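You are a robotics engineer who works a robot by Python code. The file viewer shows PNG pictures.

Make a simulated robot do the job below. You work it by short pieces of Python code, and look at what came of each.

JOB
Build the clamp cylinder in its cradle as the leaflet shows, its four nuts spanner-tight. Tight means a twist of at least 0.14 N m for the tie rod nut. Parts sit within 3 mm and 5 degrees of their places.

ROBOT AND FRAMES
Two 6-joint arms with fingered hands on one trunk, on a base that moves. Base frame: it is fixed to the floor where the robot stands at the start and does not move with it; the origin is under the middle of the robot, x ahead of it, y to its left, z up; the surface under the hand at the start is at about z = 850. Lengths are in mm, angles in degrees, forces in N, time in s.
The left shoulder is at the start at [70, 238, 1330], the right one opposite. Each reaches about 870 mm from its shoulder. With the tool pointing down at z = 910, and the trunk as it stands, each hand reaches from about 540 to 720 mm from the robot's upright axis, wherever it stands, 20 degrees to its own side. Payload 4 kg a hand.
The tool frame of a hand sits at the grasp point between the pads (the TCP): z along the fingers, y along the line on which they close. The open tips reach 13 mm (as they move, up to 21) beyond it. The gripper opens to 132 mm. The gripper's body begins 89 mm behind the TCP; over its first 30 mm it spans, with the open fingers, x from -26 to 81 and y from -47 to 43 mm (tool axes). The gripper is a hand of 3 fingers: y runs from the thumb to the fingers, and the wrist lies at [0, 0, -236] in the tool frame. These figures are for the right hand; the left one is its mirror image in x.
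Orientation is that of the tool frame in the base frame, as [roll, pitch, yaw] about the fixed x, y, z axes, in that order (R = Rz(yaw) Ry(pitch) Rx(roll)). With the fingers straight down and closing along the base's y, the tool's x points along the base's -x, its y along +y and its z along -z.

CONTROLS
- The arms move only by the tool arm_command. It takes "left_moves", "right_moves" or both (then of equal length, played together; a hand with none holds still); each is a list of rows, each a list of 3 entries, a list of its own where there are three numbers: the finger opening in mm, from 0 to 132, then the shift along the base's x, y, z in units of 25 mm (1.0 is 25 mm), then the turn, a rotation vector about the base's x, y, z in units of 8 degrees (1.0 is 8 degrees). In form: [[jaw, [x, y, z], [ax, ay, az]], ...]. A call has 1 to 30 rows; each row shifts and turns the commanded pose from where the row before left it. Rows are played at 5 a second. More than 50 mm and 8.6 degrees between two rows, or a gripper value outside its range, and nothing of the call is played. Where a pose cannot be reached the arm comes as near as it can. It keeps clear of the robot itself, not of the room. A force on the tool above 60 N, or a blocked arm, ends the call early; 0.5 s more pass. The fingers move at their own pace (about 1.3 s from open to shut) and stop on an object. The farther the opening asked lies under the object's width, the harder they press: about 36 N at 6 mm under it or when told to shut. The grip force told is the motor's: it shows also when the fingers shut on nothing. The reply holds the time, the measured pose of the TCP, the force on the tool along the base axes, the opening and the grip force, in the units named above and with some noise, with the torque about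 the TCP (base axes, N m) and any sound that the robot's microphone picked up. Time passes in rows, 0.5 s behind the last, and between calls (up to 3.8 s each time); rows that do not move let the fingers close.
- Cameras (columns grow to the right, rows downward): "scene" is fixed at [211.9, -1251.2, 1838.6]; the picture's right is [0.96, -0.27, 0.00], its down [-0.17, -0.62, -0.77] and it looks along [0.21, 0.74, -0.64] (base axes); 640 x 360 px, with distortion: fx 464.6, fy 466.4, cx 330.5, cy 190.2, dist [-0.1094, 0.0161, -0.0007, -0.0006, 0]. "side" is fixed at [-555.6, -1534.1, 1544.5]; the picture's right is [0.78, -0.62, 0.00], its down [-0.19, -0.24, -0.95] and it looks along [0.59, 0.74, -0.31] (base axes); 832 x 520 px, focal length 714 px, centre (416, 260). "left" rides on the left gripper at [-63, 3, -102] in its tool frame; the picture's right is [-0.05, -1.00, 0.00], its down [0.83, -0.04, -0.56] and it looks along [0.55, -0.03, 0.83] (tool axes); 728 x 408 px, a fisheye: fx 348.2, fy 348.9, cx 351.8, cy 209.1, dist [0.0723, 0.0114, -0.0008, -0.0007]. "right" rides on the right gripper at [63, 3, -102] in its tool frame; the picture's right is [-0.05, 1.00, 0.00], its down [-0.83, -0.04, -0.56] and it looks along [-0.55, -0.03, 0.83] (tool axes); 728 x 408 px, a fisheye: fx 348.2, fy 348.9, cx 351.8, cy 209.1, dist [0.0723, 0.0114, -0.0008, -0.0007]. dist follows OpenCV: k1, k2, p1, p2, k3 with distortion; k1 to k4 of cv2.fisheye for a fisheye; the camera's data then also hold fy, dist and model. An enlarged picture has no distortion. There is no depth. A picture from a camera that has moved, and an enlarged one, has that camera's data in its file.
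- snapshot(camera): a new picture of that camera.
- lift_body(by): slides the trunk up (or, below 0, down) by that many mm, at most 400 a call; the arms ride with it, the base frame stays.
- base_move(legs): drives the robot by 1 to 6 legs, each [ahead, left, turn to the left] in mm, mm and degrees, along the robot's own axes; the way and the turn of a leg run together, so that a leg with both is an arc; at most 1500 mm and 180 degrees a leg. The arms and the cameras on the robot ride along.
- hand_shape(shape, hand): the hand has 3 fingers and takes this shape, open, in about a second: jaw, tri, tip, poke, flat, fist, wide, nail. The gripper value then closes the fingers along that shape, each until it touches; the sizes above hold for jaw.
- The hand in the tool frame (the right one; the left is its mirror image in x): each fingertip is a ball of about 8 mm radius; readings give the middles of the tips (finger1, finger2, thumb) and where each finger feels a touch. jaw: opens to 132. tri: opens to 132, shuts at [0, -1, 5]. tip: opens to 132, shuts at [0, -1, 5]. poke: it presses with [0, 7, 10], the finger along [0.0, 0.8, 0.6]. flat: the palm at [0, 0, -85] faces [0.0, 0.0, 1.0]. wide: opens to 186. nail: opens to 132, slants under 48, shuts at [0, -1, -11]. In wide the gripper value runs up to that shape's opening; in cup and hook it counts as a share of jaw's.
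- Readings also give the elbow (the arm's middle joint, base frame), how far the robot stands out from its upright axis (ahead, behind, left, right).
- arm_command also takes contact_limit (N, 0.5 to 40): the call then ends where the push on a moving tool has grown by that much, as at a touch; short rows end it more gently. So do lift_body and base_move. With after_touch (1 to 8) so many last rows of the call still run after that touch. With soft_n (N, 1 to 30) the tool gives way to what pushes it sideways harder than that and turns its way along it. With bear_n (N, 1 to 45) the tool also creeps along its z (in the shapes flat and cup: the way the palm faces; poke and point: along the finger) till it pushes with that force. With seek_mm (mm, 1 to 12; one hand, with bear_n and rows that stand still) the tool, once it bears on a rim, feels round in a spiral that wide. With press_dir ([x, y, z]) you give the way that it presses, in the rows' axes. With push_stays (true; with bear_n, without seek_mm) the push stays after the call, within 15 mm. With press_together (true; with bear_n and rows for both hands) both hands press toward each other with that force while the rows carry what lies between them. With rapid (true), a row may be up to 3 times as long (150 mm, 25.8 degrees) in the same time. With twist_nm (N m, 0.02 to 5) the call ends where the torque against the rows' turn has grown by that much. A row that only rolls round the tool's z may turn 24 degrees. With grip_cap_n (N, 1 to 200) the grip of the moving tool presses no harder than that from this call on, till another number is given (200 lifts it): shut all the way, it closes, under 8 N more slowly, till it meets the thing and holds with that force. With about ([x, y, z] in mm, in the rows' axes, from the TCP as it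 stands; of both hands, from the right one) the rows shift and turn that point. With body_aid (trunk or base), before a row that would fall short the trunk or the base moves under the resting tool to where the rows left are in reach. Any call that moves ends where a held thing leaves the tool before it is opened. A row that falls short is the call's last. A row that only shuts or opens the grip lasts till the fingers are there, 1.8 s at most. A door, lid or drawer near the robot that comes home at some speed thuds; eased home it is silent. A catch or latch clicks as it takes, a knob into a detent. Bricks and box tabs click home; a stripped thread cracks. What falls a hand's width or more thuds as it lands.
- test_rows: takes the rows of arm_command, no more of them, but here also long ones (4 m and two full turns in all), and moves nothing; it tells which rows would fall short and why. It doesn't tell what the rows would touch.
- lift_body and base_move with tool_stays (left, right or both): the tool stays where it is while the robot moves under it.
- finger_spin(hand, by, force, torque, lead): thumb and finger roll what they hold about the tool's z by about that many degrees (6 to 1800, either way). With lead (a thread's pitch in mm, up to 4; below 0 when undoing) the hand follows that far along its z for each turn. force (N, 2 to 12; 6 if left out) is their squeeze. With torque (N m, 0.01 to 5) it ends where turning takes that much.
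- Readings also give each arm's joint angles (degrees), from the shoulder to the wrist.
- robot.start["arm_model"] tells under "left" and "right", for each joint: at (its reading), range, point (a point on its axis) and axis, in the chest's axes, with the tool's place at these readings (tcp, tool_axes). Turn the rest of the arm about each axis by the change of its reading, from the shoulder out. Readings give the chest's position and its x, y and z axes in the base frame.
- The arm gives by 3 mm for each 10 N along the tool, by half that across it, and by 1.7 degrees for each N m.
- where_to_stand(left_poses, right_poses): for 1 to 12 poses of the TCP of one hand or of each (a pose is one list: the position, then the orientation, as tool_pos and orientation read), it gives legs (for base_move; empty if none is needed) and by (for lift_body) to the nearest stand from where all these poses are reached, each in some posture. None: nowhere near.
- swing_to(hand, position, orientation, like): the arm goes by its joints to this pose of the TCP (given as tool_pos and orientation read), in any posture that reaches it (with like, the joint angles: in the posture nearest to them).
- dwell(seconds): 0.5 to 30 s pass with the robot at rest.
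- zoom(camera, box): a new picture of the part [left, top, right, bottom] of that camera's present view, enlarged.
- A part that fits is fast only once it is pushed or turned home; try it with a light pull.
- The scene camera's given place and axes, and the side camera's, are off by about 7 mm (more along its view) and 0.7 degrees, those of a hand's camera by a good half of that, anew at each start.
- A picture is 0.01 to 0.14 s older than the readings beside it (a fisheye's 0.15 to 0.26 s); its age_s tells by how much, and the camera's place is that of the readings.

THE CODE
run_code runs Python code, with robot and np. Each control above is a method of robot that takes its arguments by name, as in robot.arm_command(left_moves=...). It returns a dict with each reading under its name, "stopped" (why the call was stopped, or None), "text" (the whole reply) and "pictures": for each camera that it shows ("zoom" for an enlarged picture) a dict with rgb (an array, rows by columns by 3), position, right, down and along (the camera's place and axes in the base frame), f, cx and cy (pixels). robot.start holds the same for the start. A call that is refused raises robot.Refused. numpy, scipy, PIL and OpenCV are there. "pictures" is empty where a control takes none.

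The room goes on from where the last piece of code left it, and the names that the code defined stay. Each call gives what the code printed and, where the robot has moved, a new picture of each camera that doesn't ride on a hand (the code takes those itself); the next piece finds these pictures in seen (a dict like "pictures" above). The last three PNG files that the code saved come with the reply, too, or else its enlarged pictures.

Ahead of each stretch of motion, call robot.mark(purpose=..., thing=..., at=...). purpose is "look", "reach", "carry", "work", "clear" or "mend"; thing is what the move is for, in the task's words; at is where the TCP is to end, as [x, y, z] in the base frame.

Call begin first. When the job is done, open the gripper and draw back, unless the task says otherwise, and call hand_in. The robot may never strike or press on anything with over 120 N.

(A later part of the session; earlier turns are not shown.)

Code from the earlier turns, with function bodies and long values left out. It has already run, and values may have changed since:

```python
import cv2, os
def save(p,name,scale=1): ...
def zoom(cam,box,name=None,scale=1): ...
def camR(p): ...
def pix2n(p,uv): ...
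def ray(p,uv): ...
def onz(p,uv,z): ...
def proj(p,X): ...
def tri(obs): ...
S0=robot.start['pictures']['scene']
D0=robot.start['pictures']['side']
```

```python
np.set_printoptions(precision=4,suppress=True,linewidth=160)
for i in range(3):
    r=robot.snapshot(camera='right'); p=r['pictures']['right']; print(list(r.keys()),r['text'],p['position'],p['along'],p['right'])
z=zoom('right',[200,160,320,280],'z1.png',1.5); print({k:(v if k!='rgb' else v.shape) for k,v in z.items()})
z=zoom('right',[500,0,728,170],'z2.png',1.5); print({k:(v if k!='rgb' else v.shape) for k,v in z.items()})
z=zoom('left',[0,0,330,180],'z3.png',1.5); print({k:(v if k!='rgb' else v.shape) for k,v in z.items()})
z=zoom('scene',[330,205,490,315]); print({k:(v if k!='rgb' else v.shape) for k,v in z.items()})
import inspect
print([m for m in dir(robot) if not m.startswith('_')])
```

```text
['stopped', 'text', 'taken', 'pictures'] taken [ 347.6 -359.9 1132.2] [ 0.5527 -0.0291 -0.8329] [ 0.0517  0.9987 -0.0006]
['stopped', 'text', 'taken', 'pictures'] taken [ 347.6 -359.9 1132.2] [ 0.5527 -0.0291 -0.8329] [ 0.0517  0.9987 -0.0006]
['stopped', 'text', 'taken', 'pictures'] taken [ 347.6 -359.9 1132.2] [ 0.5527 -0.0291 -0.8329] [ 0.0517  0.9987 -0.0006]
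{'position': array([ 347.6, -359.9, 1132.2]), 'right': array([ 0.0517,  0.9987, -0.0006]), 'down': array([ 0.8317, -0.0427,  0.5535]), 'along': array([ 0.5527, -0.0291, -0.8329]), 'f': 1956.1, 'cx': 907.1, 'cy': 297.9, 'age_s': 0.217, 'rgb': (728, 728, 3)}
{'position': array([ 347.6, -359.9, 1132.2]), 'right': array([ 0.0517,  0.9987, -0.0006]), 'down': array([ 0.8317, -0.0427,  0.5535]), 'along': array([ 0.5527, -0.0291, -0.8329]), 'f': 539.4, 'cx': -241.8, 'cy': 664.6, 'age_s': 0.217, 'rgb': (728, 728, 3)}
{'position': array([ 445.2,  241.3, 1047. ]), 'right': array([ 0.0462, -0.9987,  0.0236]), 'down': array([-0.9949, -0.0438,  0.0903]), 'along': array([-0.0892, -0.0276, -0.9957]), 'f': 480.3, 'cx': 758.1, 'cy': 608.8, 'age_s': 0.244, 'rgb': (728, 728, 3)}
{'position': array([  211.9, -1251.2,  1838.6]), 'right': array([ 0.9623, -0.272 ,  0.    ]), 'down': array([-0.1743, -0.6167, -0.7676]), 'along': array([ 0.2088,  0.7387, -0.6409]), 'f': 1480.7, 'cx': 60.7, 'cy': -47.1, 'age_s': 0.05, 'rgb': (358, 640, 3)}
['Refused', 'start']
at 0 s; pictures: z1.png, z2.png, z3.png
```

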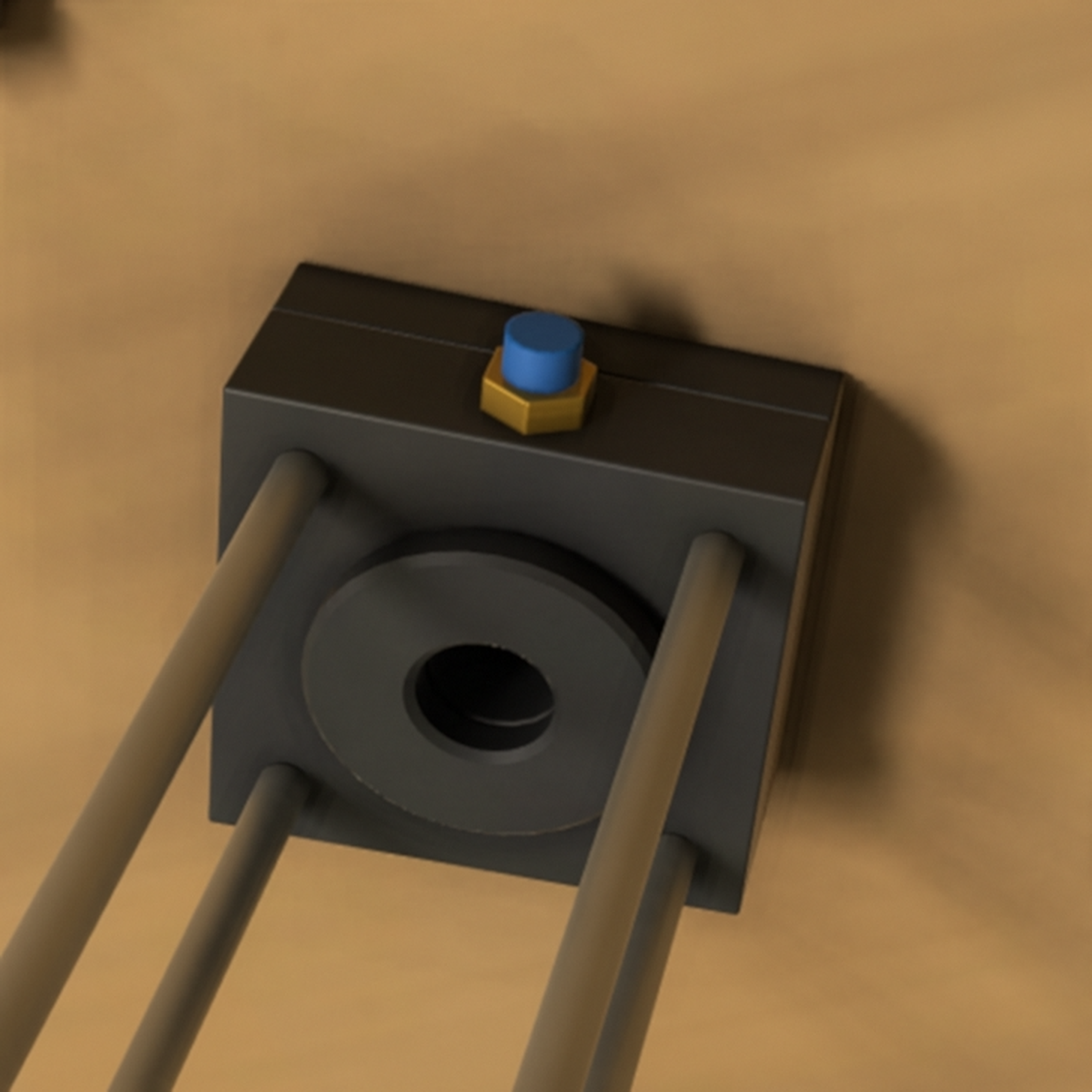

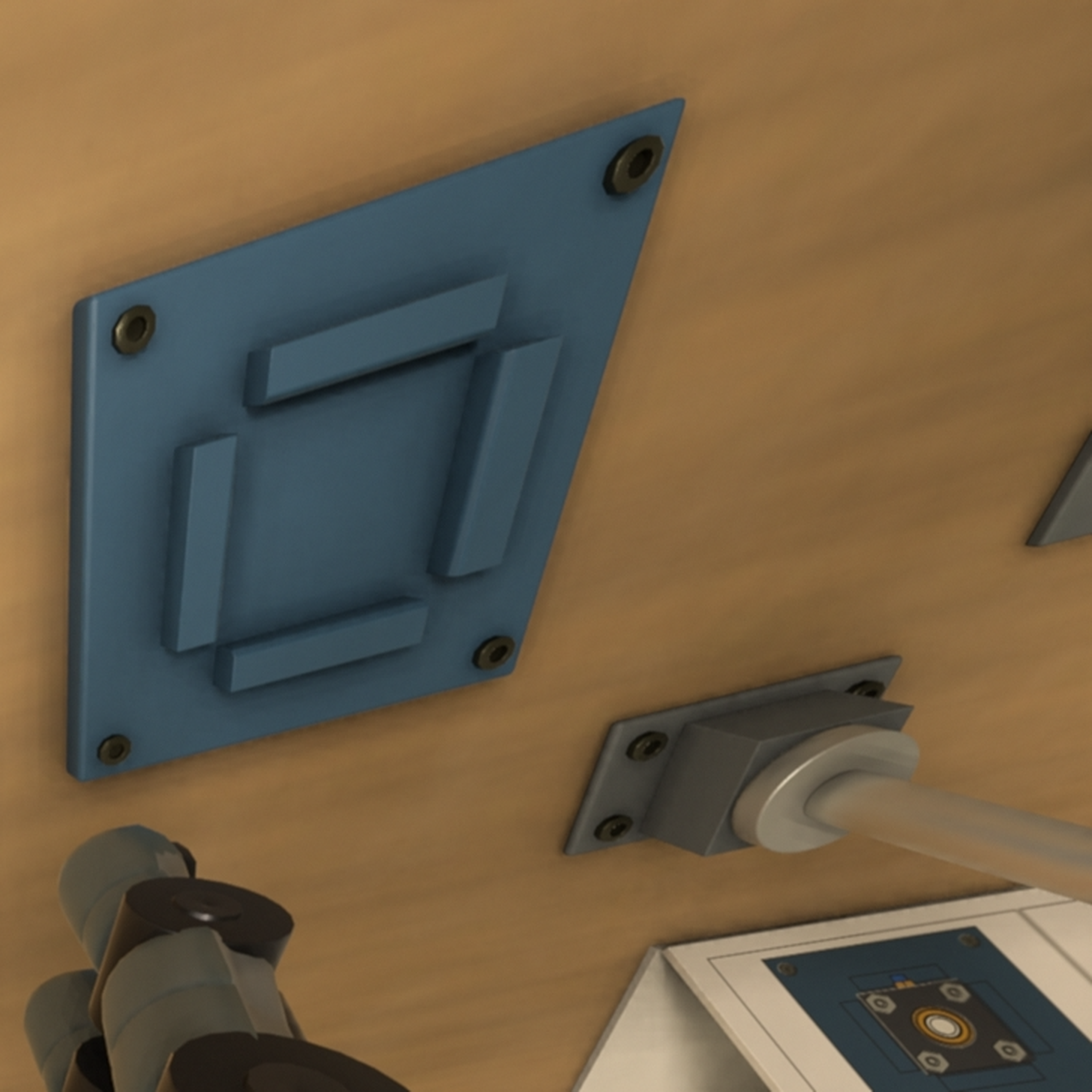

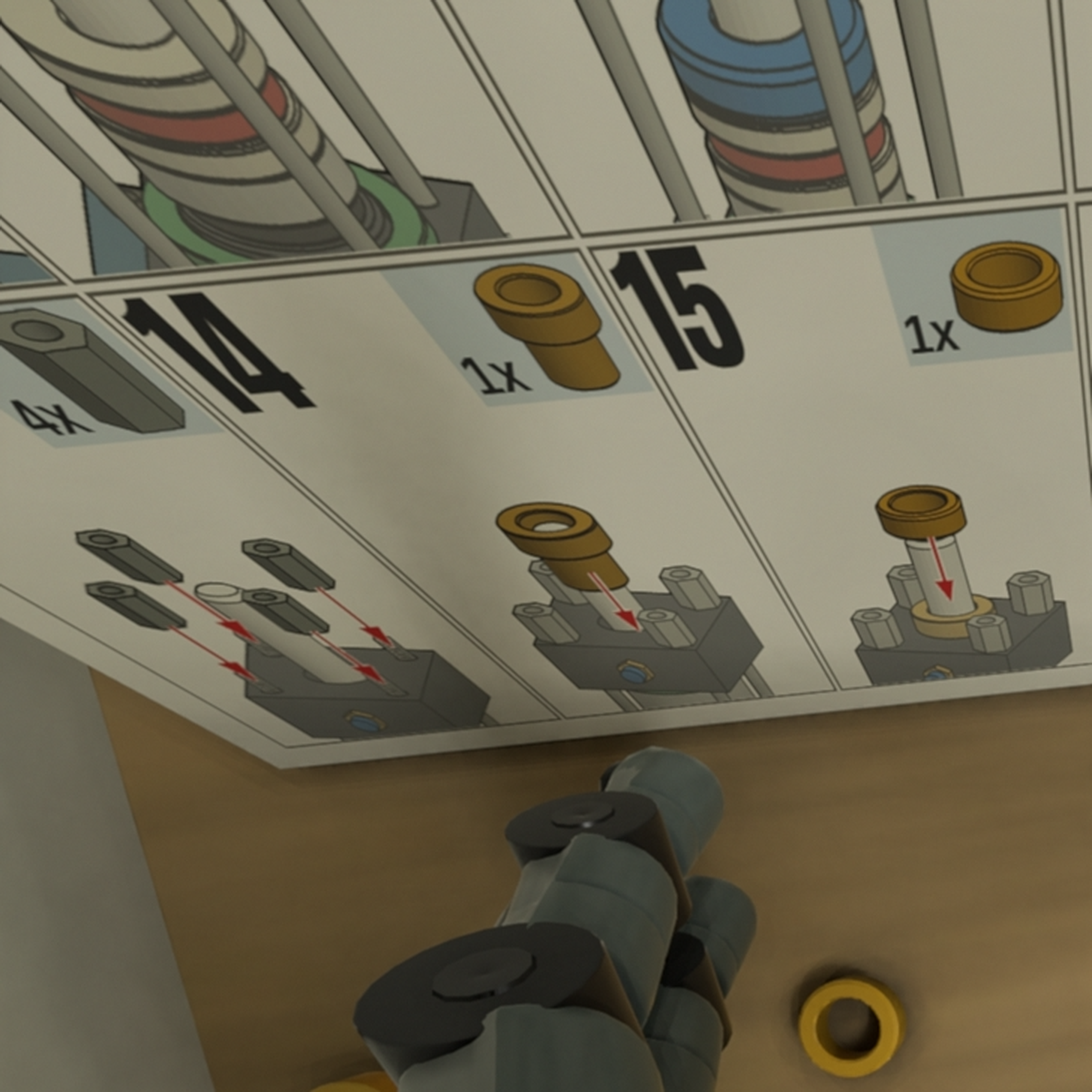

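```python
lib=r'''
import numpy as np, cv2
from PIL import Image, ImageDraw
from scipy.spatial.transform import Rotation as Rot
from scipy.optimize import least_squares
from scipy import ndimage as ndi
np.set_printoptions(precision=2,suppress=True,linewidth=160)
CAL={k:np.zeros(6) for k in ('scene','side','left','right')}   # shift (camera axes, mm), turn (camera axes, deg)
STN={}    # per-station corrections
station=[0]
def pose(p,cal=None,stn=None):
    R=p['R0']; o=p['o0']
    c=(cal or CAL)[p['cam']].copy()
    s=(stn if stn is not None else STN).get((p['cam'],p['st']))
    if s is not None: c=c+s
    return o+R.T@c[:3], Rot.from_rotvec(np.radians(c[3:])).as_matrix().T@R
def wrap(p,cam,scale=1):
    q=dict(p); M=np.array([p['right'],p['down'],p['along']],float); u,s,vt=np.linalg.svd(M)
    q['R0']=u@vt; q['o0']=np.array(p['position'],float); q['cam']=cam; q['st']=station[0]
    q['fy']=p.get('fy',p['f'])
    if scale!=1:
        im=Image.fromarray(p['rgb']); q['rgb']=np.array(im.resize((round(im.width*scale),round(im.height*scale)),Image.BICUBIC))
        q['f']=p['f']*scale; q['fy']*=scale; q['cx']=p['cx']*scale; q['cy']=p['cy']*scale
    return q
def c2p(p,c):
    x=c[:,0]/c[:,2]; y=c[:,1]/c[:,2]; d=p.get('dist')
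    if p.get('model')=='fisheye':
        rr=np.hypot(c[:,0],c[:,1])+1e-12; th=np.arctan2(rr,c[:,2]); t2=th*th
        td=th*(1+d[0]*t2+d[1]*t2**2+d[2]*t2**3+d[3]*t2**4); x=c[:,0]/rr*td; y=c[:,1]/rr*td
    elif d is not None:
        r2=x*x+y*y; k=1+d[0]*r2+d[1]*r2**2+d[4]*r2**3
        x,y=x*k+2*d[2]*x*y+d[3]*(r2+2*x*x), y*k+d[2]*(r2+2*y*y)+2*d[3]*x*y
    return np.c_[p['f']*x+p['cx'],p['fy']*y+p['cy']]
def proj(p,X,oR=None):
    o,R=oR or pose(p); return c2p(p,(np.asarray(X,float).reshape(-1,3)-o)@R.T)
def pix2n(p,uv):
    uv=np.asarray(uv,float).reshape(-1,1,2)
    K=np.array([[p['f'],0,p['cx']],[0,p['fy'],p['cy']],[0,0,1]],float)
    if p.get('model')=='fisheye': n=cv2.fisheye.undistortPoints(uv,K,np.array(p['dist'],float))
    elif p.get('dist') is not None: n=cv2.undistortPointsIter(uv,K,np.array(p['dist'],float),None,None,(3,50,1e-9))
    else: n=cv2.undistortPoints(uv,K,None)
    return n.reshape(-1,2)
def ray(p,uv):
    o,R=pose(p); n=pix2n(p,uv)[0]; d=R.T@np.array([n[0],n[1],1]); return o,d/np.linalg.norm(d)
def onz(p,uv,z):
    o,d=ray(p,uv); return o+d*(z-o[2])/d[2]
def tri(obs):
    A=np.zeros((3,3));b=np.zeros(3);rs=[]
    for p,uv in obs:
        o,d=ray(p,uv);M=np.eye(3)-np.outer(d,d);A+=M;b+=M@o;rs.append((M,o))
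    X=np.linalg.solve(A,b); return X,np.array([float(np.linalg.norm(M@(X-o))) for M,o in rs])
BASE={}
def snap(cam,scale=1,name=None):
    p=robot.snapshot(camera=cam)['pictures'][cam]; BASE[cam]=wrap(p,cam); q=wrap(p,cam,scale)
    if name: Image.fromarray(q['rgb']).save(name)
    return q
def Z(cam,box,scale=1,name=None):
    q=wrap(robot.zoom(camera=cam,box=[float(b) for b in box])['pictures']['zoom'],cam,scale)
    if name: Image.fromarray(q['rgb']).save(name)
    return q
def Zat(cam,X,half,scale=1,name=None):
    "zoom round the 3D point X, half = half width in mm"
    if cam not in BASE or (cam in('left','right') and BASE[cam]['st']!=station[0]): snap(cam)
    b=BASE[cam]; uv=proj(b,X)[0]; o,R=pose(b); h=half*b['f']/np.linalg.norm(np.asarray(X)-o)
    H,W=b['rgb'].shape[:2]
    hx=h; hy=h
    if cam in('scene','side'): hx=h*W/H
    box=[max(0,uv[0]-hx),max(0,uv[1]-hy),min(W,uv[0]+hx),min(H,uv[1]+hy)]
    return Z(cam,box,scale,name)
def sheet(ims,name,cols=3,h=420):
    t=[]
    for a in ims:
        a=a['rgb'] if isinstance(a,dict) else a
        im=Image.fromarray(a) if isinstance(a,np.ndarray) else a
        t.append(im.resize((int(im.width*h/im.height),h),Image.LANCZOS))
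    rows=[t[i:i+cols] for i in range(0,len(t),cols)]
    W=max(sum(i.width for i in r) for r in rows); S=Image.new('RGB',(W,h*len(rows)))
    for j,r in enumerate(rows):
        x=0
        for i in r: S.paste(i,(x,j*h)); x+=i.width
    S.save(name)
def draw(p,curves,name=None,col=(255,0,255),pts=None,gain=1):
    im=np.ascontiguousarray(np.clip(p['rgb'].astype(float)*gain,0,255).astype(np.uint8))
    for c in curves:
        uv=proj(p,c)-0.5
        if len(uv)==1: cv2.drawMarker(im,tuple(int(round(v)) for v in uv[0]),col,cv2.MARKER_CROSS,9,1)
        else: cv2.polylines(im,[np.round(np.clip(uv,-1e5,1e5)*16).astype(np.int32)],False,col,1,cv2.LINE_AA,4)
    if pts is not None:
        for u in pts: cv2.circle(im,tuple(int(round((v-0.5)*16)) for v in u),20,(0,255,0),-1,cv2.LINE_AA,4)
    if name: Image.fromarray(im).save(name)
    return im
def basis(n):
    n=np.asarray(n,float); n=n/np.linalg.norm(n); a=np.array([1.,0,0]) if abs(n[0])<0.9 else np.array([0,1.,0])
    e1=a-n*(a@n); e1/=np.linalg.norm(e1); return e1,np.cross(n,e1),n
def circ(c,r,n=(0,0,1),a0=0,a1=360,N=72):
    e1,e2,_=basis(n); t=np.radians(np.linspace(a0,a1,N))[:,None]
    return np.asarray(c,float)+r*(np.cos(t)*e1+np.sin(t)*e2)
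def seg(a,b,N=16,m=0.0):
    t=np.linspace(m,1-m,N)[:,None]; return np.asarray(a,float)*(1-t)+np.asarray(b,float)*t
def sil(p,a,b,r,N=16):
    "the two outlines of a cylinder from a to b, as p sees them"
    o,_=pose(p); a=np.asarray(a,float); b=np.asarray(b,float); ax=(b-a)/np.linalg.norm(b-a)
    v=o-a; v=v-ax*(v@ax); D=np.linalg.norm(v); v/=D; w=np.cross(ax,v); s=r/D; c=np.sqrt(1-s*s)
    return [seg(a+r*(s*v+k*c*w),b+r*(s*v+k*c*w),N) for k in(1,-1)]
def prep(p,sig=1.2):
    if p.get('_s') is None or p.get('_sig')!=sig:
        a=np.sqrt(p['rgb'].astype(np.float32)+4)*16; p['_s']=cv2.GaussianBlur(a,(0,0),sig); p['_sig']=sig
    return p['_s']
def edges(p,curve,search,thr=1.0,sig=1.2):
    uv=proj(p,curve); t=np.gradient(uv,axis=0); t/=np.linalg.norm(t,axis=1)[:,None]+1e-9; n=np.c_[-t[:,1],t[:,0]]
    s=np.arange(-search-1,search+1.01,0.5); img=prep(p,sig); V=0
    for k in(-2,0,2):
        P=uv[:,None,:]+n[:,None,:]*s[None,:,None]+k*t[:,None,:]-0.5
        V=V+cv2.remap(img,P[...,0].astype(np.float32),P[...,1].astype(np.float32),cv2.INTER_LINEAR,borderMode=cv2.BORDER_REPLICATE)/3
    G=np.linalg.norm(V[:,2:]-V[:,:-2],axis=2); ss=s[1:-1]
    loc=np.zeros_like(G,bool); loc[:,1:-1]=(G[:,1:-1]>=G[:,:-2])&(G[:,1:-1]>=G[:,2:])
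    Wt=G*loc*np.exp(-0.5*(ss/(0.7*search))**2); i=np.clip(Wt.argmax(1),1,G.shape[1]-2); k=np.arange(len(uv))
    a,b,c=G[k,i-1],G[k,i],G[k,i+1]; off=ss[i]+0.5*0.5*(a-c)/(a-2*b+c-1e-9)
    H,W=img.shape[:2]; ok=(b>thr)&loc[k,i]&(uv[:,0]>3)&(uv[:,0]<W-3)&(uv[:,1]>3)&(uv[:,1]<H-3)
    return uv+n*np.where(ok,off,0)[:,None],n,ok
def fit(pics,model,x0,searches=(10,6,3,2),prior=None,thr=1.0,fs=0.7,mask=None):
    "model(x,p)->list of 3D curves; prior: sigmas round x0"
    x=np.array(x0,float); x0=x.copy()
    for s in searches:
        M=[]
        for p in pics:
            e=[edges(p,c,s,thr) for c in model(x,p)]
            m,n,ok=(np.concatenate([q[i] for q in e]) for i in range(3))
            if mask is not None: ok=ok&mask(p,m)
            M.append((m,n,ok))
        def res(x):
            r=[]
            for p,(m,n,ok) in zip(pics,M): r.append((((proj(p,np.concatenate(model(x,p)))-m)*n).sum(1))[ok])
            if prior is not None: r.append((x-x0)/np.array(prior,float))
            return np.concatenate(r)
        sol=least_squares(res,x,loss='cauchy',f_scale=max(fs,s/5),diff_step=None); x=sol.x
    r=sol.fun; 
    return x,dict(med=float(np.median(np.abs(r))),n=len(r),pts=[m[ok] for m,n,ok in M])
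def showfit(pics,model,x,info=None,name=None,cols=3,h=480,gain=1):
    ims=[draw(p,model(x,p),pts=None if info is None else info['pts'][i],gain=gain) for i,p in enumerate(pics)]
    if name: sheet(ims,name,cols,h)
    return ims
'''
open('lib.py','w').write(lib); exec(lib)
for c in('scene','side','left','right'): snap(c)
A1=Z('side',[310,260,450,345],1.5); A2=Z('scene',[250,150,420,240],2); A3=Z('right',[500,0,728,170],1.5)
A4=Z('scene',[330,205,490,315],2); A5=Z('side',[450,262,640,372],1.5); A6=Z('scene',[195,100,305,185],2); A7=Z('side',[195,245,335,320],1.5)
B1=Z('right',[140,130,310,408],1.5,'z1.png')
B2=Z('left',[560,60,728,408],1.5,'z2.png')
B3=Z('left',[0,200,480,408],1.5,'z3.png')
```

```text
at 0 s; pictures: z1.png, z2.png, z3.png
```

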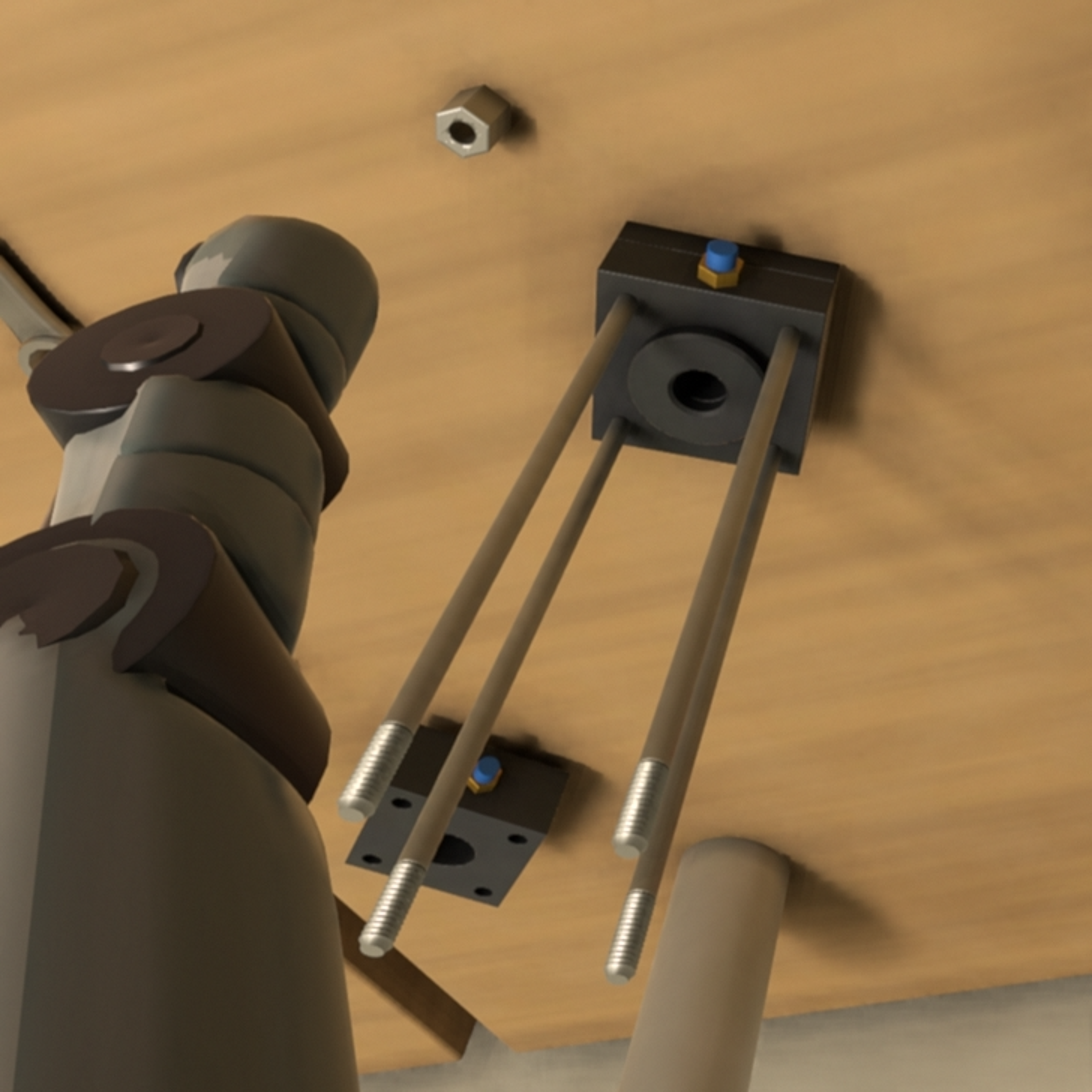

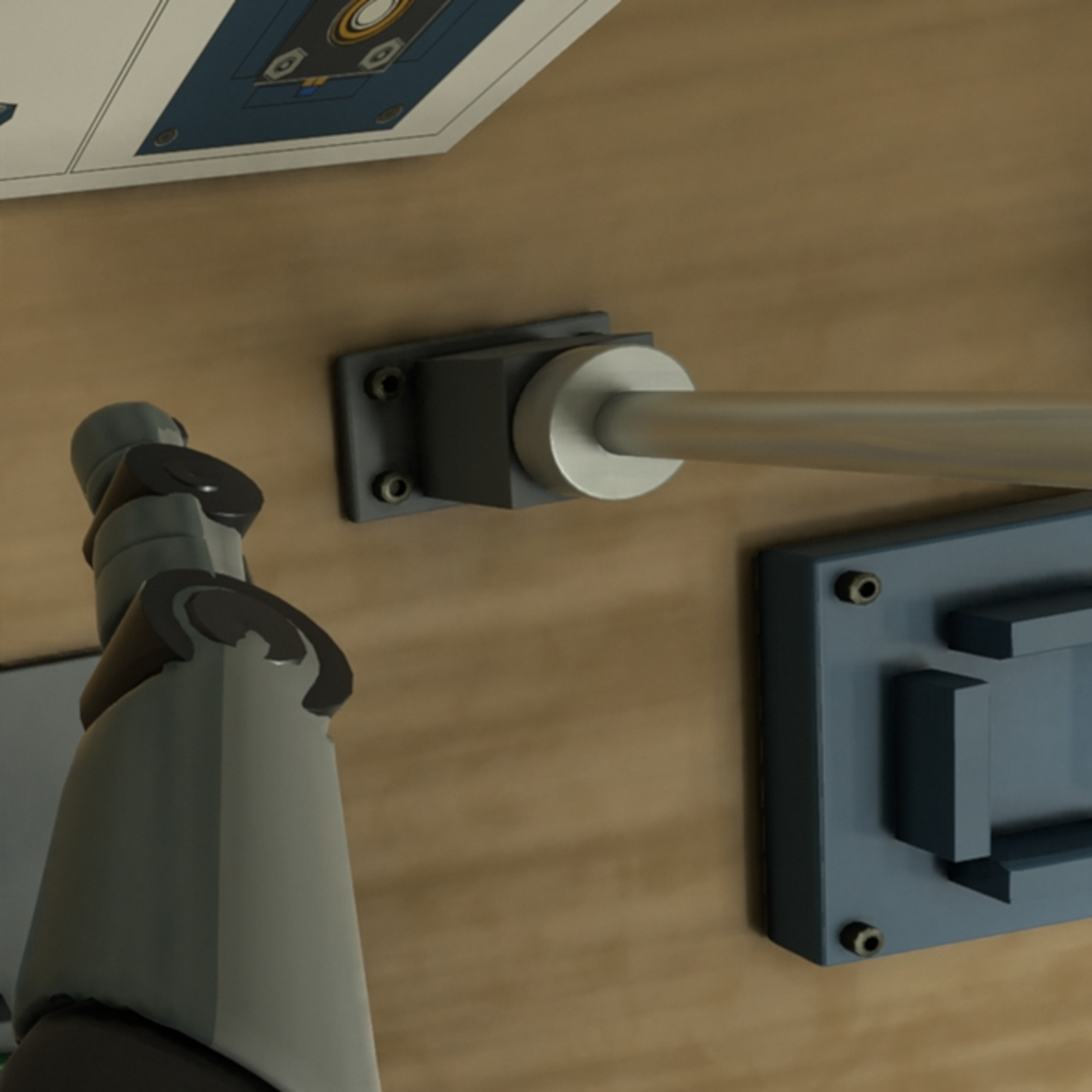

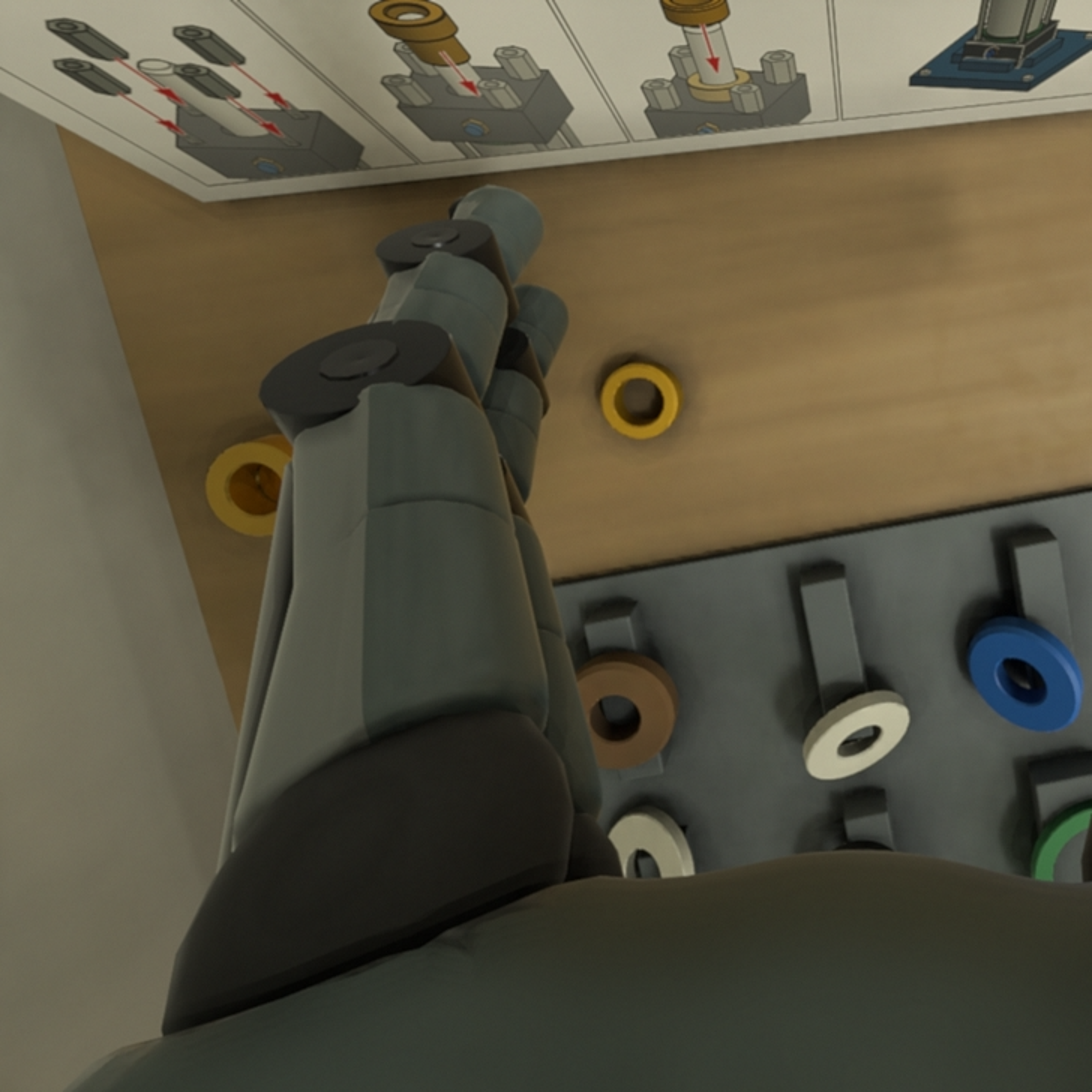

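```python
OBS=[]
def ob(p,sig=2.0,**kw):
    for k,uv in kw.items(): OBS.append((p,k,np.array(uv,float),sig))
ob(A1,cNL=(174,521),cNR=(465,621),cFR=(734,500),cFL=(446,409),hNL=(259,294),hNR=(402,338),hFR=(469,311),nA=(955,551),slv=(1058,162))
ob(A2,cNL=(94,397),cNR=(194,554),cFR=(438,470),cFL=(329,321),slv=(873,157),nD=(1153,237),red=(68,108))
ob(A3,cNR=(135,327),cNL=(639,162),cFR=(115,748),cFL=(497,652),hNR=(650,745),hFR=(617,828))
ob(B2,cFL=(865,588),cNL=(869,941),hFL=(391,384),hNL=(398,488))
ob(A4,tNL=(315,73),tFL=(422,73),tNR=(318,147),tFR=(428,150),nB=(222,493),nC=(845,678),kNL=(915,447),kFL=(1021,475),kNR=(900,525),kFR=(1009,554),spig=(351,344),tube=(1045,199))
ob(A5,tNL=(220,90),tFL=(331,75),tNR=(279,128),tFR=(391,113),nB=(238,622),nC=(995,609),kNL=(928,433),kFL=(1046,430),kNR=(965,481),kFR=(1085,478),spig=(293,476),tube=(945,168))
ob(B1,tNR=(352,813),tNL=(628,850),tFR=(373,948),tFL=(619,976),nB=(462,131),kNR=(401,803),kNL=(517,839),kFR=(371,859),kFL=(483,891),spig=(696,390))
ob(A6,bush=(713,102),yr=(811,240),brown=(585,246),red=(720,521))
ob(A7,bush=(536,160),yr=(766,267),brown=(476,291),red=(898,470))
ob(B3,yr=(639,401),bush=(254,488),brown=(620,714))
PT={}
EXTRA=[]   # functions (pts)->residual list
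def bundle(verbose=True):
    names=sorted({o[1] for o in OBS}); names=[n for n in names if sum(o[1]==n for o in OBS)>1]
    ob_=[o for o in OBS if o[1] in names]
    for n in names:
        if n not in PT: PT[n]=tri([(o[0],o[2]) for o in ob_ if o[1]==n])[0]
    cams=list(CAL); sts=sorted({(o[0]['cam'],o[0]['st']) for o in ob_ if o[0]['cam'] in('left','right')})
    x0=np.concatenate([CAL[c] for c in cams]+[STN.get(s,np.zeros(6)) for s in sts]+[PT[n] for n in names])
    sg={'scene':[5,5,10,.5,.5,.5],'side':[5,5,10,.5,.5,.5],'left':[2.5,2.5,4,.3,.3,.3],'right':[2.5,2.5,4,.3,.3,.3]}
    groups={}
    for o in ob_: groups.setdefault(id(o[0]),[]).append(o)
    def un(x):
        cal={c:x[6*i:6*i+6] for i,c in enumerate(cams)}; k=24
        stn={s:x[k+6*i:k+6*i+6] for i,s in enumerate(sts)}; k+=6*len(sts)
        return cal,stn,{n:x[k+3*i:k+3*i+3] for i,n in enumerate(names)}
    def res(x):
        cal,stn,pt=un(x); r=[]
        for g in groups.values():
            p=g[0][0]; uv=proj(p,[pt[o[1]] for o in g],pose(p,cal,stn))
            r.append(((uv-np.array([o[2] for o in g]))/np.array([o[3] for o in g])[:,None]).ravel())
        for c in cams: r.append(cal[c]/sg[c])
        for s in sts: r.append(stn[s]/np.array([.3,.3,.3,.1,.1,.1]))
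        for f in EXTRA: r.append(np.atleast_1d(f(pt)))
        return np.concatenate(r)
    sol=least_squares(res,x0,loss='soft_l1',f_scale=2.0)
    cal,stn,pt=un(sol.x); CAL.update({k:v.copy() for k,v in cal.items()}); STN.update({k:v.copy() for k,v in stn.items()}); PT.update({k:v.copy() for k,v in pt.items()})
    C=np.sqrt(np.diag(np.linalg.inv(sol.jac.T@sol.jac))); cs,_,ps=un(C)
    if verbose:
        for c in cams: print(c,CAL[c],'+-',cs[c])
        for n in names: print(n,PT[n],'+-',ps[n],[ (o[0]['cam'][:2],round(float(np.linalg.norm(proj(o[0],PT[n])[0]-o[2])),1)) for o in ob_ if o[1]==n])
def same(pt,ns,s=0.1):
    z=np.array([pt[n][2] for n in ns if n in pt]); return (z-z.mean())/s
EXTRA=[lambda pt:same(pt,['cNL','cNR','cFL','cFR']),lambda pt:same(pt,['hNL','hNR','hFR']),lambda pt:same(pt,['nA','nB','nC']),lambda pt:same(pt,['tNL','tNR','tFL','tFR']),lambda pt:same(pt,['kNL','kNR','kFL','kFR'])]
bundle()
```

```text
scene [-0.97  1.3  -9.01  0.08 -0.11 -0.46] +- [3.37 3.31 6.04 0.14 0.13 0.18]
side [ 1.15  0.56 -3.19  0.07 -0.02 -0.13] +- [3.74 3.58 7.4  0.13 0.13 0.15]
left [ 1.97 -1.97 -2.91 -0.    0.39 -0.19] +- [2.55 2.32 2.91 0.22 0.24 0.18]
right [ 2.88 -2.24 -0.56  0.    0.02  0.06] +- [2.31 2.01 2.49 0.18 0.17 0.17]
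brown [292.87 307.48 875.13] +- [2.54 2.9  3.29] [('sc', 0.7), ('si', 1.7), ('le', 1.8)]
bush [369.03 418.5  878.21] +- [2.58 3.66 3.54] [('sc', 0.9), ('si', 1.2), ('le', 1.1)]
cFL [408.03 -98.14 868.43] +- [2.14 2.38 2.86] [('si', 0.2), ('sc', 0.9), ('ri', 0.1), ('le', 0.6)]
cFR [ 431.68 -206.12  868.45] +- [2.17 2.33 2.86] [('si', 0.6), ('sc', 0.8), ('ri', 0.5)]
cNL [ 300.46 -122.12  868.45] +- [2.14 2.35 2.86] [('si', 0.3), ('sc', 0.8), ('ri', 0.2), ('le', 0.8)]
cNR [ 324.45 -229.94  868.44] +- [2.09 2.26 2.86] [('si', 0.6), ('sc', 1.3), ('ri', 0.9)]
hFR [472.05 -16.68 860.26] +- [2.38 2.64 2.99] [('si', 0.7), ('ri', 0.4)]
hNL [429.44  35.16 860.26] +- [2.23 2.38 2.99] [('si', 0.6), ('le', 0.5)]
hNR [442.59 -23.62 860.26] +- [2.32 2.58 2.99] [('si', 0.4), ('ri', 0.2)]
kFL [ 779.23 -599.65  885.56] +- [3.15 3.13 3.07] [('sc', 0.2), ('si', 0.3), ('ri', 0.5)]
kFR [ 754.63 -634.91  885.57] +- [3.08 3.17 3.07] [('sc', 0.3), ('si', 0.3), ('ri', 0.1)]
kNL [ 743.89 -574.93  885.57] +- [2.99 3.04 3.07] [('sc', 0.2), ('si', 0.3), ('ri', 0.7)]
kNR [ 719.24 -610.27  885.57] +- [2.93 3.08 3.07] [('sc', 0.4), ('si', 0.4), ('ri', 0.2)]
nB [ 463.9  -509.16  868.12] +- [2.25 2.65 2.85] [('sc', 0.6), ('si', 0.7), ('ri', 0.2)]
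nC [ 672.91 -660.82  868.12] +- [3.04 3.2  2.85] [('sc', 0.5), ('si', 0.5)]
red [320.96  81.65 872.49] +- [2.33 2.99 3.19] [('sc', 0.2), ('sc', 0.3), ('si', 0.3)]
slv [672.78 -57.02 876.14] +- [2.96 3.37 3.38] [('si', 0.3), ('sc', 0.4)]
spig [ 535.71 -461.05  885.91] +- [2.35 2.61 2.89] [('sc', 1.7), ('si', 1.7), ('ri', 1.2)]
tFL [ 562.72 -446.07 1025.14] +- [2.32 2.54 2.63] [('sc', 1.1), ('si', 0.3), ('ri', 0.8)]
tFR [ 550.33 -487.45 1025.13] +- [2.31 2.61 2.63] [('sc', 1.2), ('si', 0.4), ('ri', 0.4)]
tNL [ 521.64 -433.93 1025.15] +- [2.21 2.49 2.63] [('sc', 1.0), ('si', 1.2), ('ri', 1.2)]
tNR [ 509.25 -475.11 1025.15] +- [2.21 2.55 2.62] [('sc', 0.4), ('si', 0.3), ('ri', 0.5)]
tube [ 821.22 -515.44  952.99] +- [3.61 3.38 3.33] [('sc', 0.4), ('si', 0.3)]
yr [397.14 306.87 862.33] +- [2.46 2.93 3.38] [('sc', 0.4), ('si', 0.5), ('le', 0.4)]
at 0 s; pictures: none, as the robot has not moved
```

```python
def T2(p,a,q,b): 
    X,e=tri([(p,a),(q,b)]); return X
C1=Z('right',[200,160,320,280],1.5)
print('cap top corners')
for a,b,c in [((176,474),(280,303),(805,501)),((256,536),(281,405),(225,390)),((406,511),(423,406),(211,820))]:
    print(*tri([(A5,a),(A4,b),(C1,c)]))
print('cap bottom',*tri([(A5,(253,602)),(A4,(281,443)),(C1,(302,263))]))
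print('cap bottom',*tri([(A5,(402,576)),(A4,(419,445))]))
print('port',*tri([(A5,(192,528)),(C1,(544,332))]))
print('topcap corners')
for a,b in [((899,425),(899,429)),((945,491),(875,537)),((1115,487),(1028,574)),((1060,421),(1043,466)),((942,559),(867,574)),((1110,553),(1016,612))]:
    print(*tri([(A5,a),(A4,b)]))
print('cradle')
for a,b in [((283,511),(204,650)),((505,548),(238,489))]: pass
print('plate NR top',*tri([(A1,(469,652)),(A2,(184,583)),(A3,(91,299))]))
print('plate NR bot',*tri([(A1,(469,686)),(A2,(186,598)),(A3,(75,305))]))
print('wallR near outer top',*tri([(A1,(505,549)),(A2,(246,499)),(A3,(196,446))]))
print('wallR far outer top',*tri([(A1,(631,496)),(A2,(361,462)),(A3,(179,652))]))
print('wallR near inner top',*tri([(A1,(478,544)),(A2,(238,484)),(A3,(237,435))]))
print('wallN right outer top',*tri([(A1,(418,553)),(A2,(194,487)),(A3,(270,347))]))
print('wallN right inner top',*tri([(A1,(443,544)),(A2,(217,480)),(A3,(268,404))]))
pr=PT['hNL']/2+PT['hFR']/2; print('holder',pr)
R1=Zat('side',[pr[0],pr[1],970],115,1.5,'z1.png'); R2=Zat('right',[pr[0],pr[1],960],130,1.5,'z2.png'); R3=Zat('left',[pr[0],pr[1],960],160,1.5,'z3.png')
```

```text
cap top corners
[ 515.95 -423.7   879.44] [0.33 0.22 0.45]
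[ 498.96 -480.41  880.15] [0.71 0.82 0.36]
[ 555.98 -497.01  879.98] [0.6  0.7  0.18]
cap bottom [ 499.39 -480.1   854.86] [0.41 0.28 0.28]
cap bottom [ 556.33 -496.37  854.51] [0.32 0.32]
port [ 499.13 -449.48  872.01] [0.11 0.11]
topcap corners
[ 741.92 -563.79  885.31] [0.35 0.35]
[ 706.54 -612.31  885.49] [0.57 0.57]
[ 757.7  -645.3   884.79] [0.09 0.09]
[ 790.16 -597.81  885.65] [0.12 0.12]
[ 708.82 -611.21  858.78] [0.05 0.05]
[ 758.27 -645.16  859.46] [0.37 0.37]
cradle
plate NR top [ 318.04 -240.99  864.9 ] [0.16 0.12 0.07]
plate NR bot [ 318.15 -240.4   855.17] [0.27 0.52 0.31]
wallR near outer top [ 350.19 -211.34  876.58] [0.18 0.28 0.14]
wallR far outer top [ 401.04 -199.37  875.26] [0.18 0.65 0.53]
wallR near inner top [ 348.65 -200.5   875.16] [0.4  0.47 0.17]
wallN right outer top [ 330.58 -199.05  876.48] [0.29 0.5  0.53]
wallN right inner top [ 341.58 -194.45  874.52] [0.14 0.68 0.7 ]
holder [450.75   9.24 860.26]
at 0 s; pictures: z1.png, z2.png, z3.png
```

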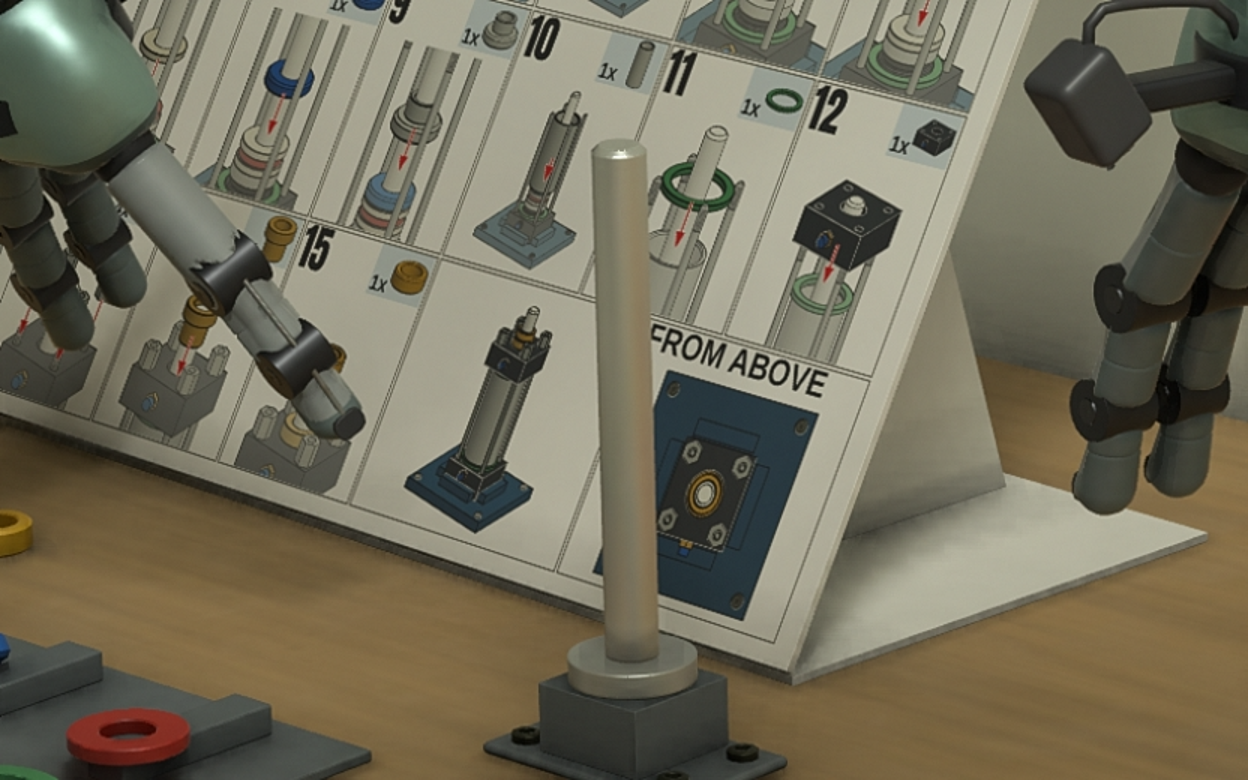

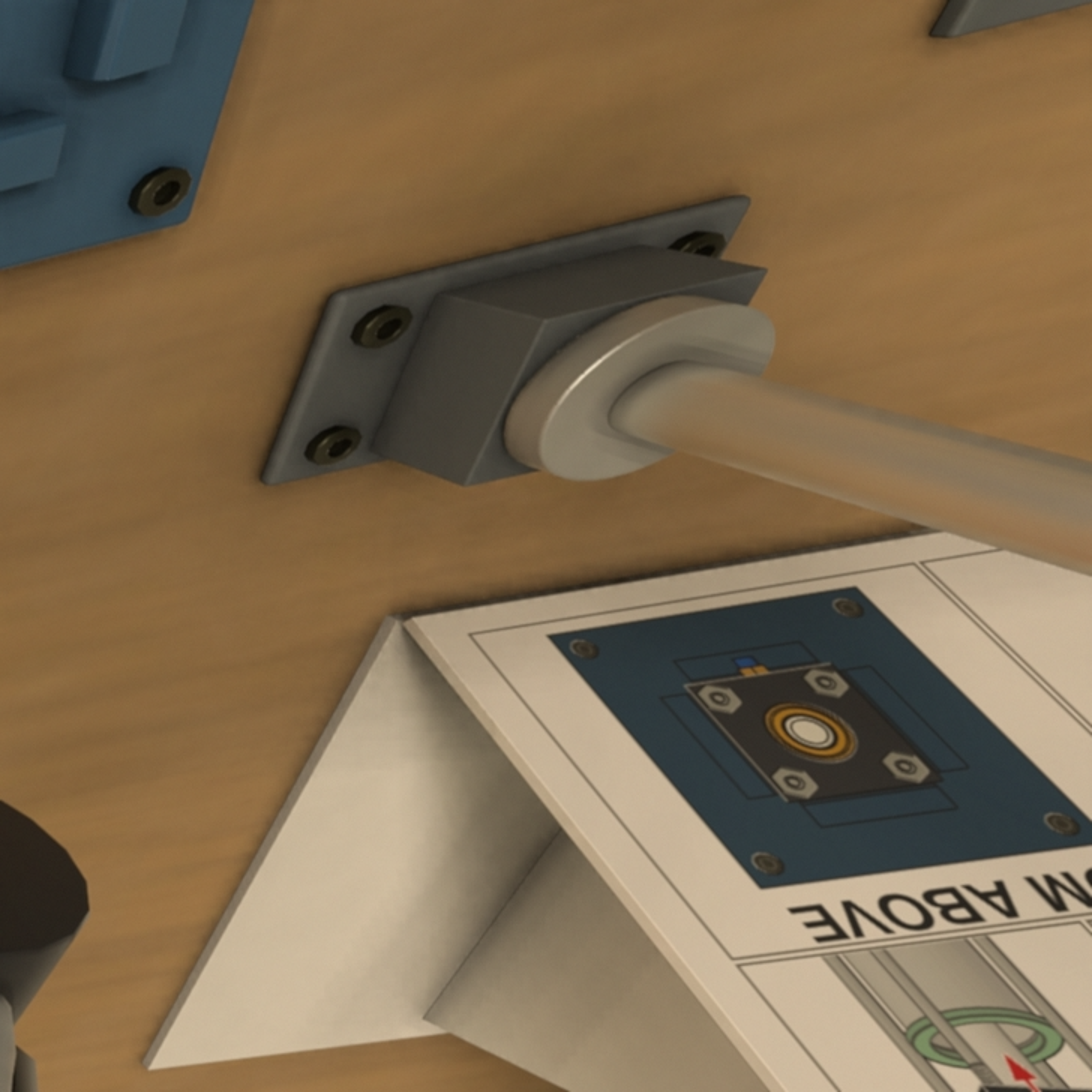

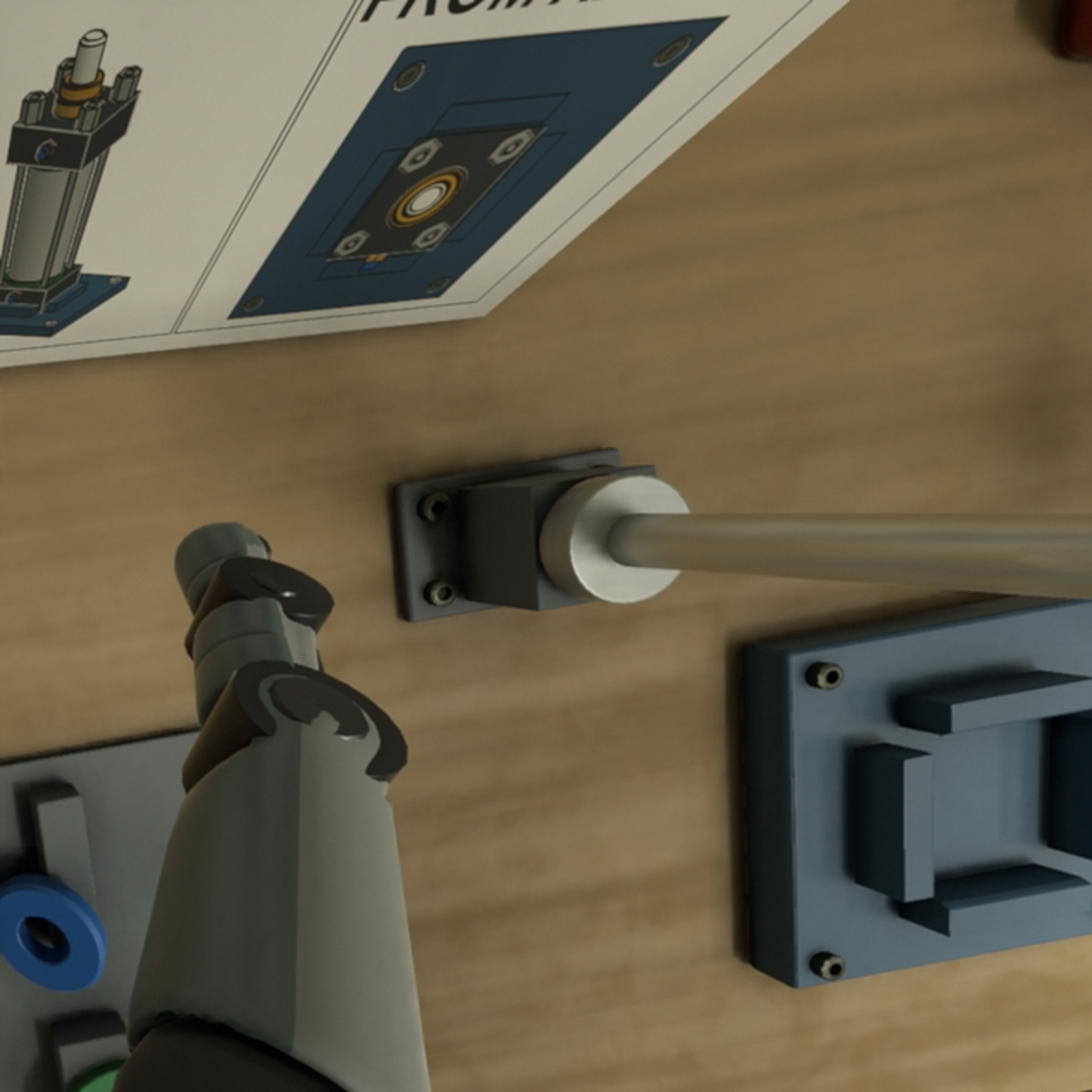

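```python
ST=dict(robot.start)
def toolpose(h,s=None):
    s=s or ST; return np.array(s[h+'_tool_pos'],float),Rot.from_euler('xyz',s[h+'_orientation'],degrees=True).as_matrix()
def tips(h,s=None):
    s=s or ST; o,R=toolpose(h,s); return np.array(s[h+'_fingertips'])@R.T+o
def sph(p,c,r,a0=0,a1=360,N=72,ref=None):
    o,_=pose(p); v=np.asarray(c)-o; D=np.linalg.norm(v); v/=D
    cc=c-v*r*r/D; rr=r*np.sqrt(1-(r/D)**2)
    if ref is None: return circ(cc,rr,v,a0,a1,N)
    e1=ref-v*(ref@v); e1/=np.linalg.norm(e1); e2=np.cross(v,e1); t=np.radians(np.linspace(a0,a1,N))[:,None]
    return cc+rr*(np.cos(t)*e1+np.sin(t)*e2)
ims=[];TP={}
for h in('right','left'):
    for i,t in enumerate(tips(h)):
        p=Zat(h,t,18); TP[h,i]=p; ims.append(draw(p,[sph(p,t,8),[t]],gain=1.3))
sheet(ims,'z1.png',3,450)
ims=[]
for h in('right','left'):
    for c in('side','scene'):
        p=Zat(c,toolpose(h)[0],60); ims.append(draw(p,[sph(p,t,8) for t in tips(h)],gain=1.3))
sheet(ims,'z2.png',2,450)
```

```text
at 0 s; pictures: z1.png, z2.png
```

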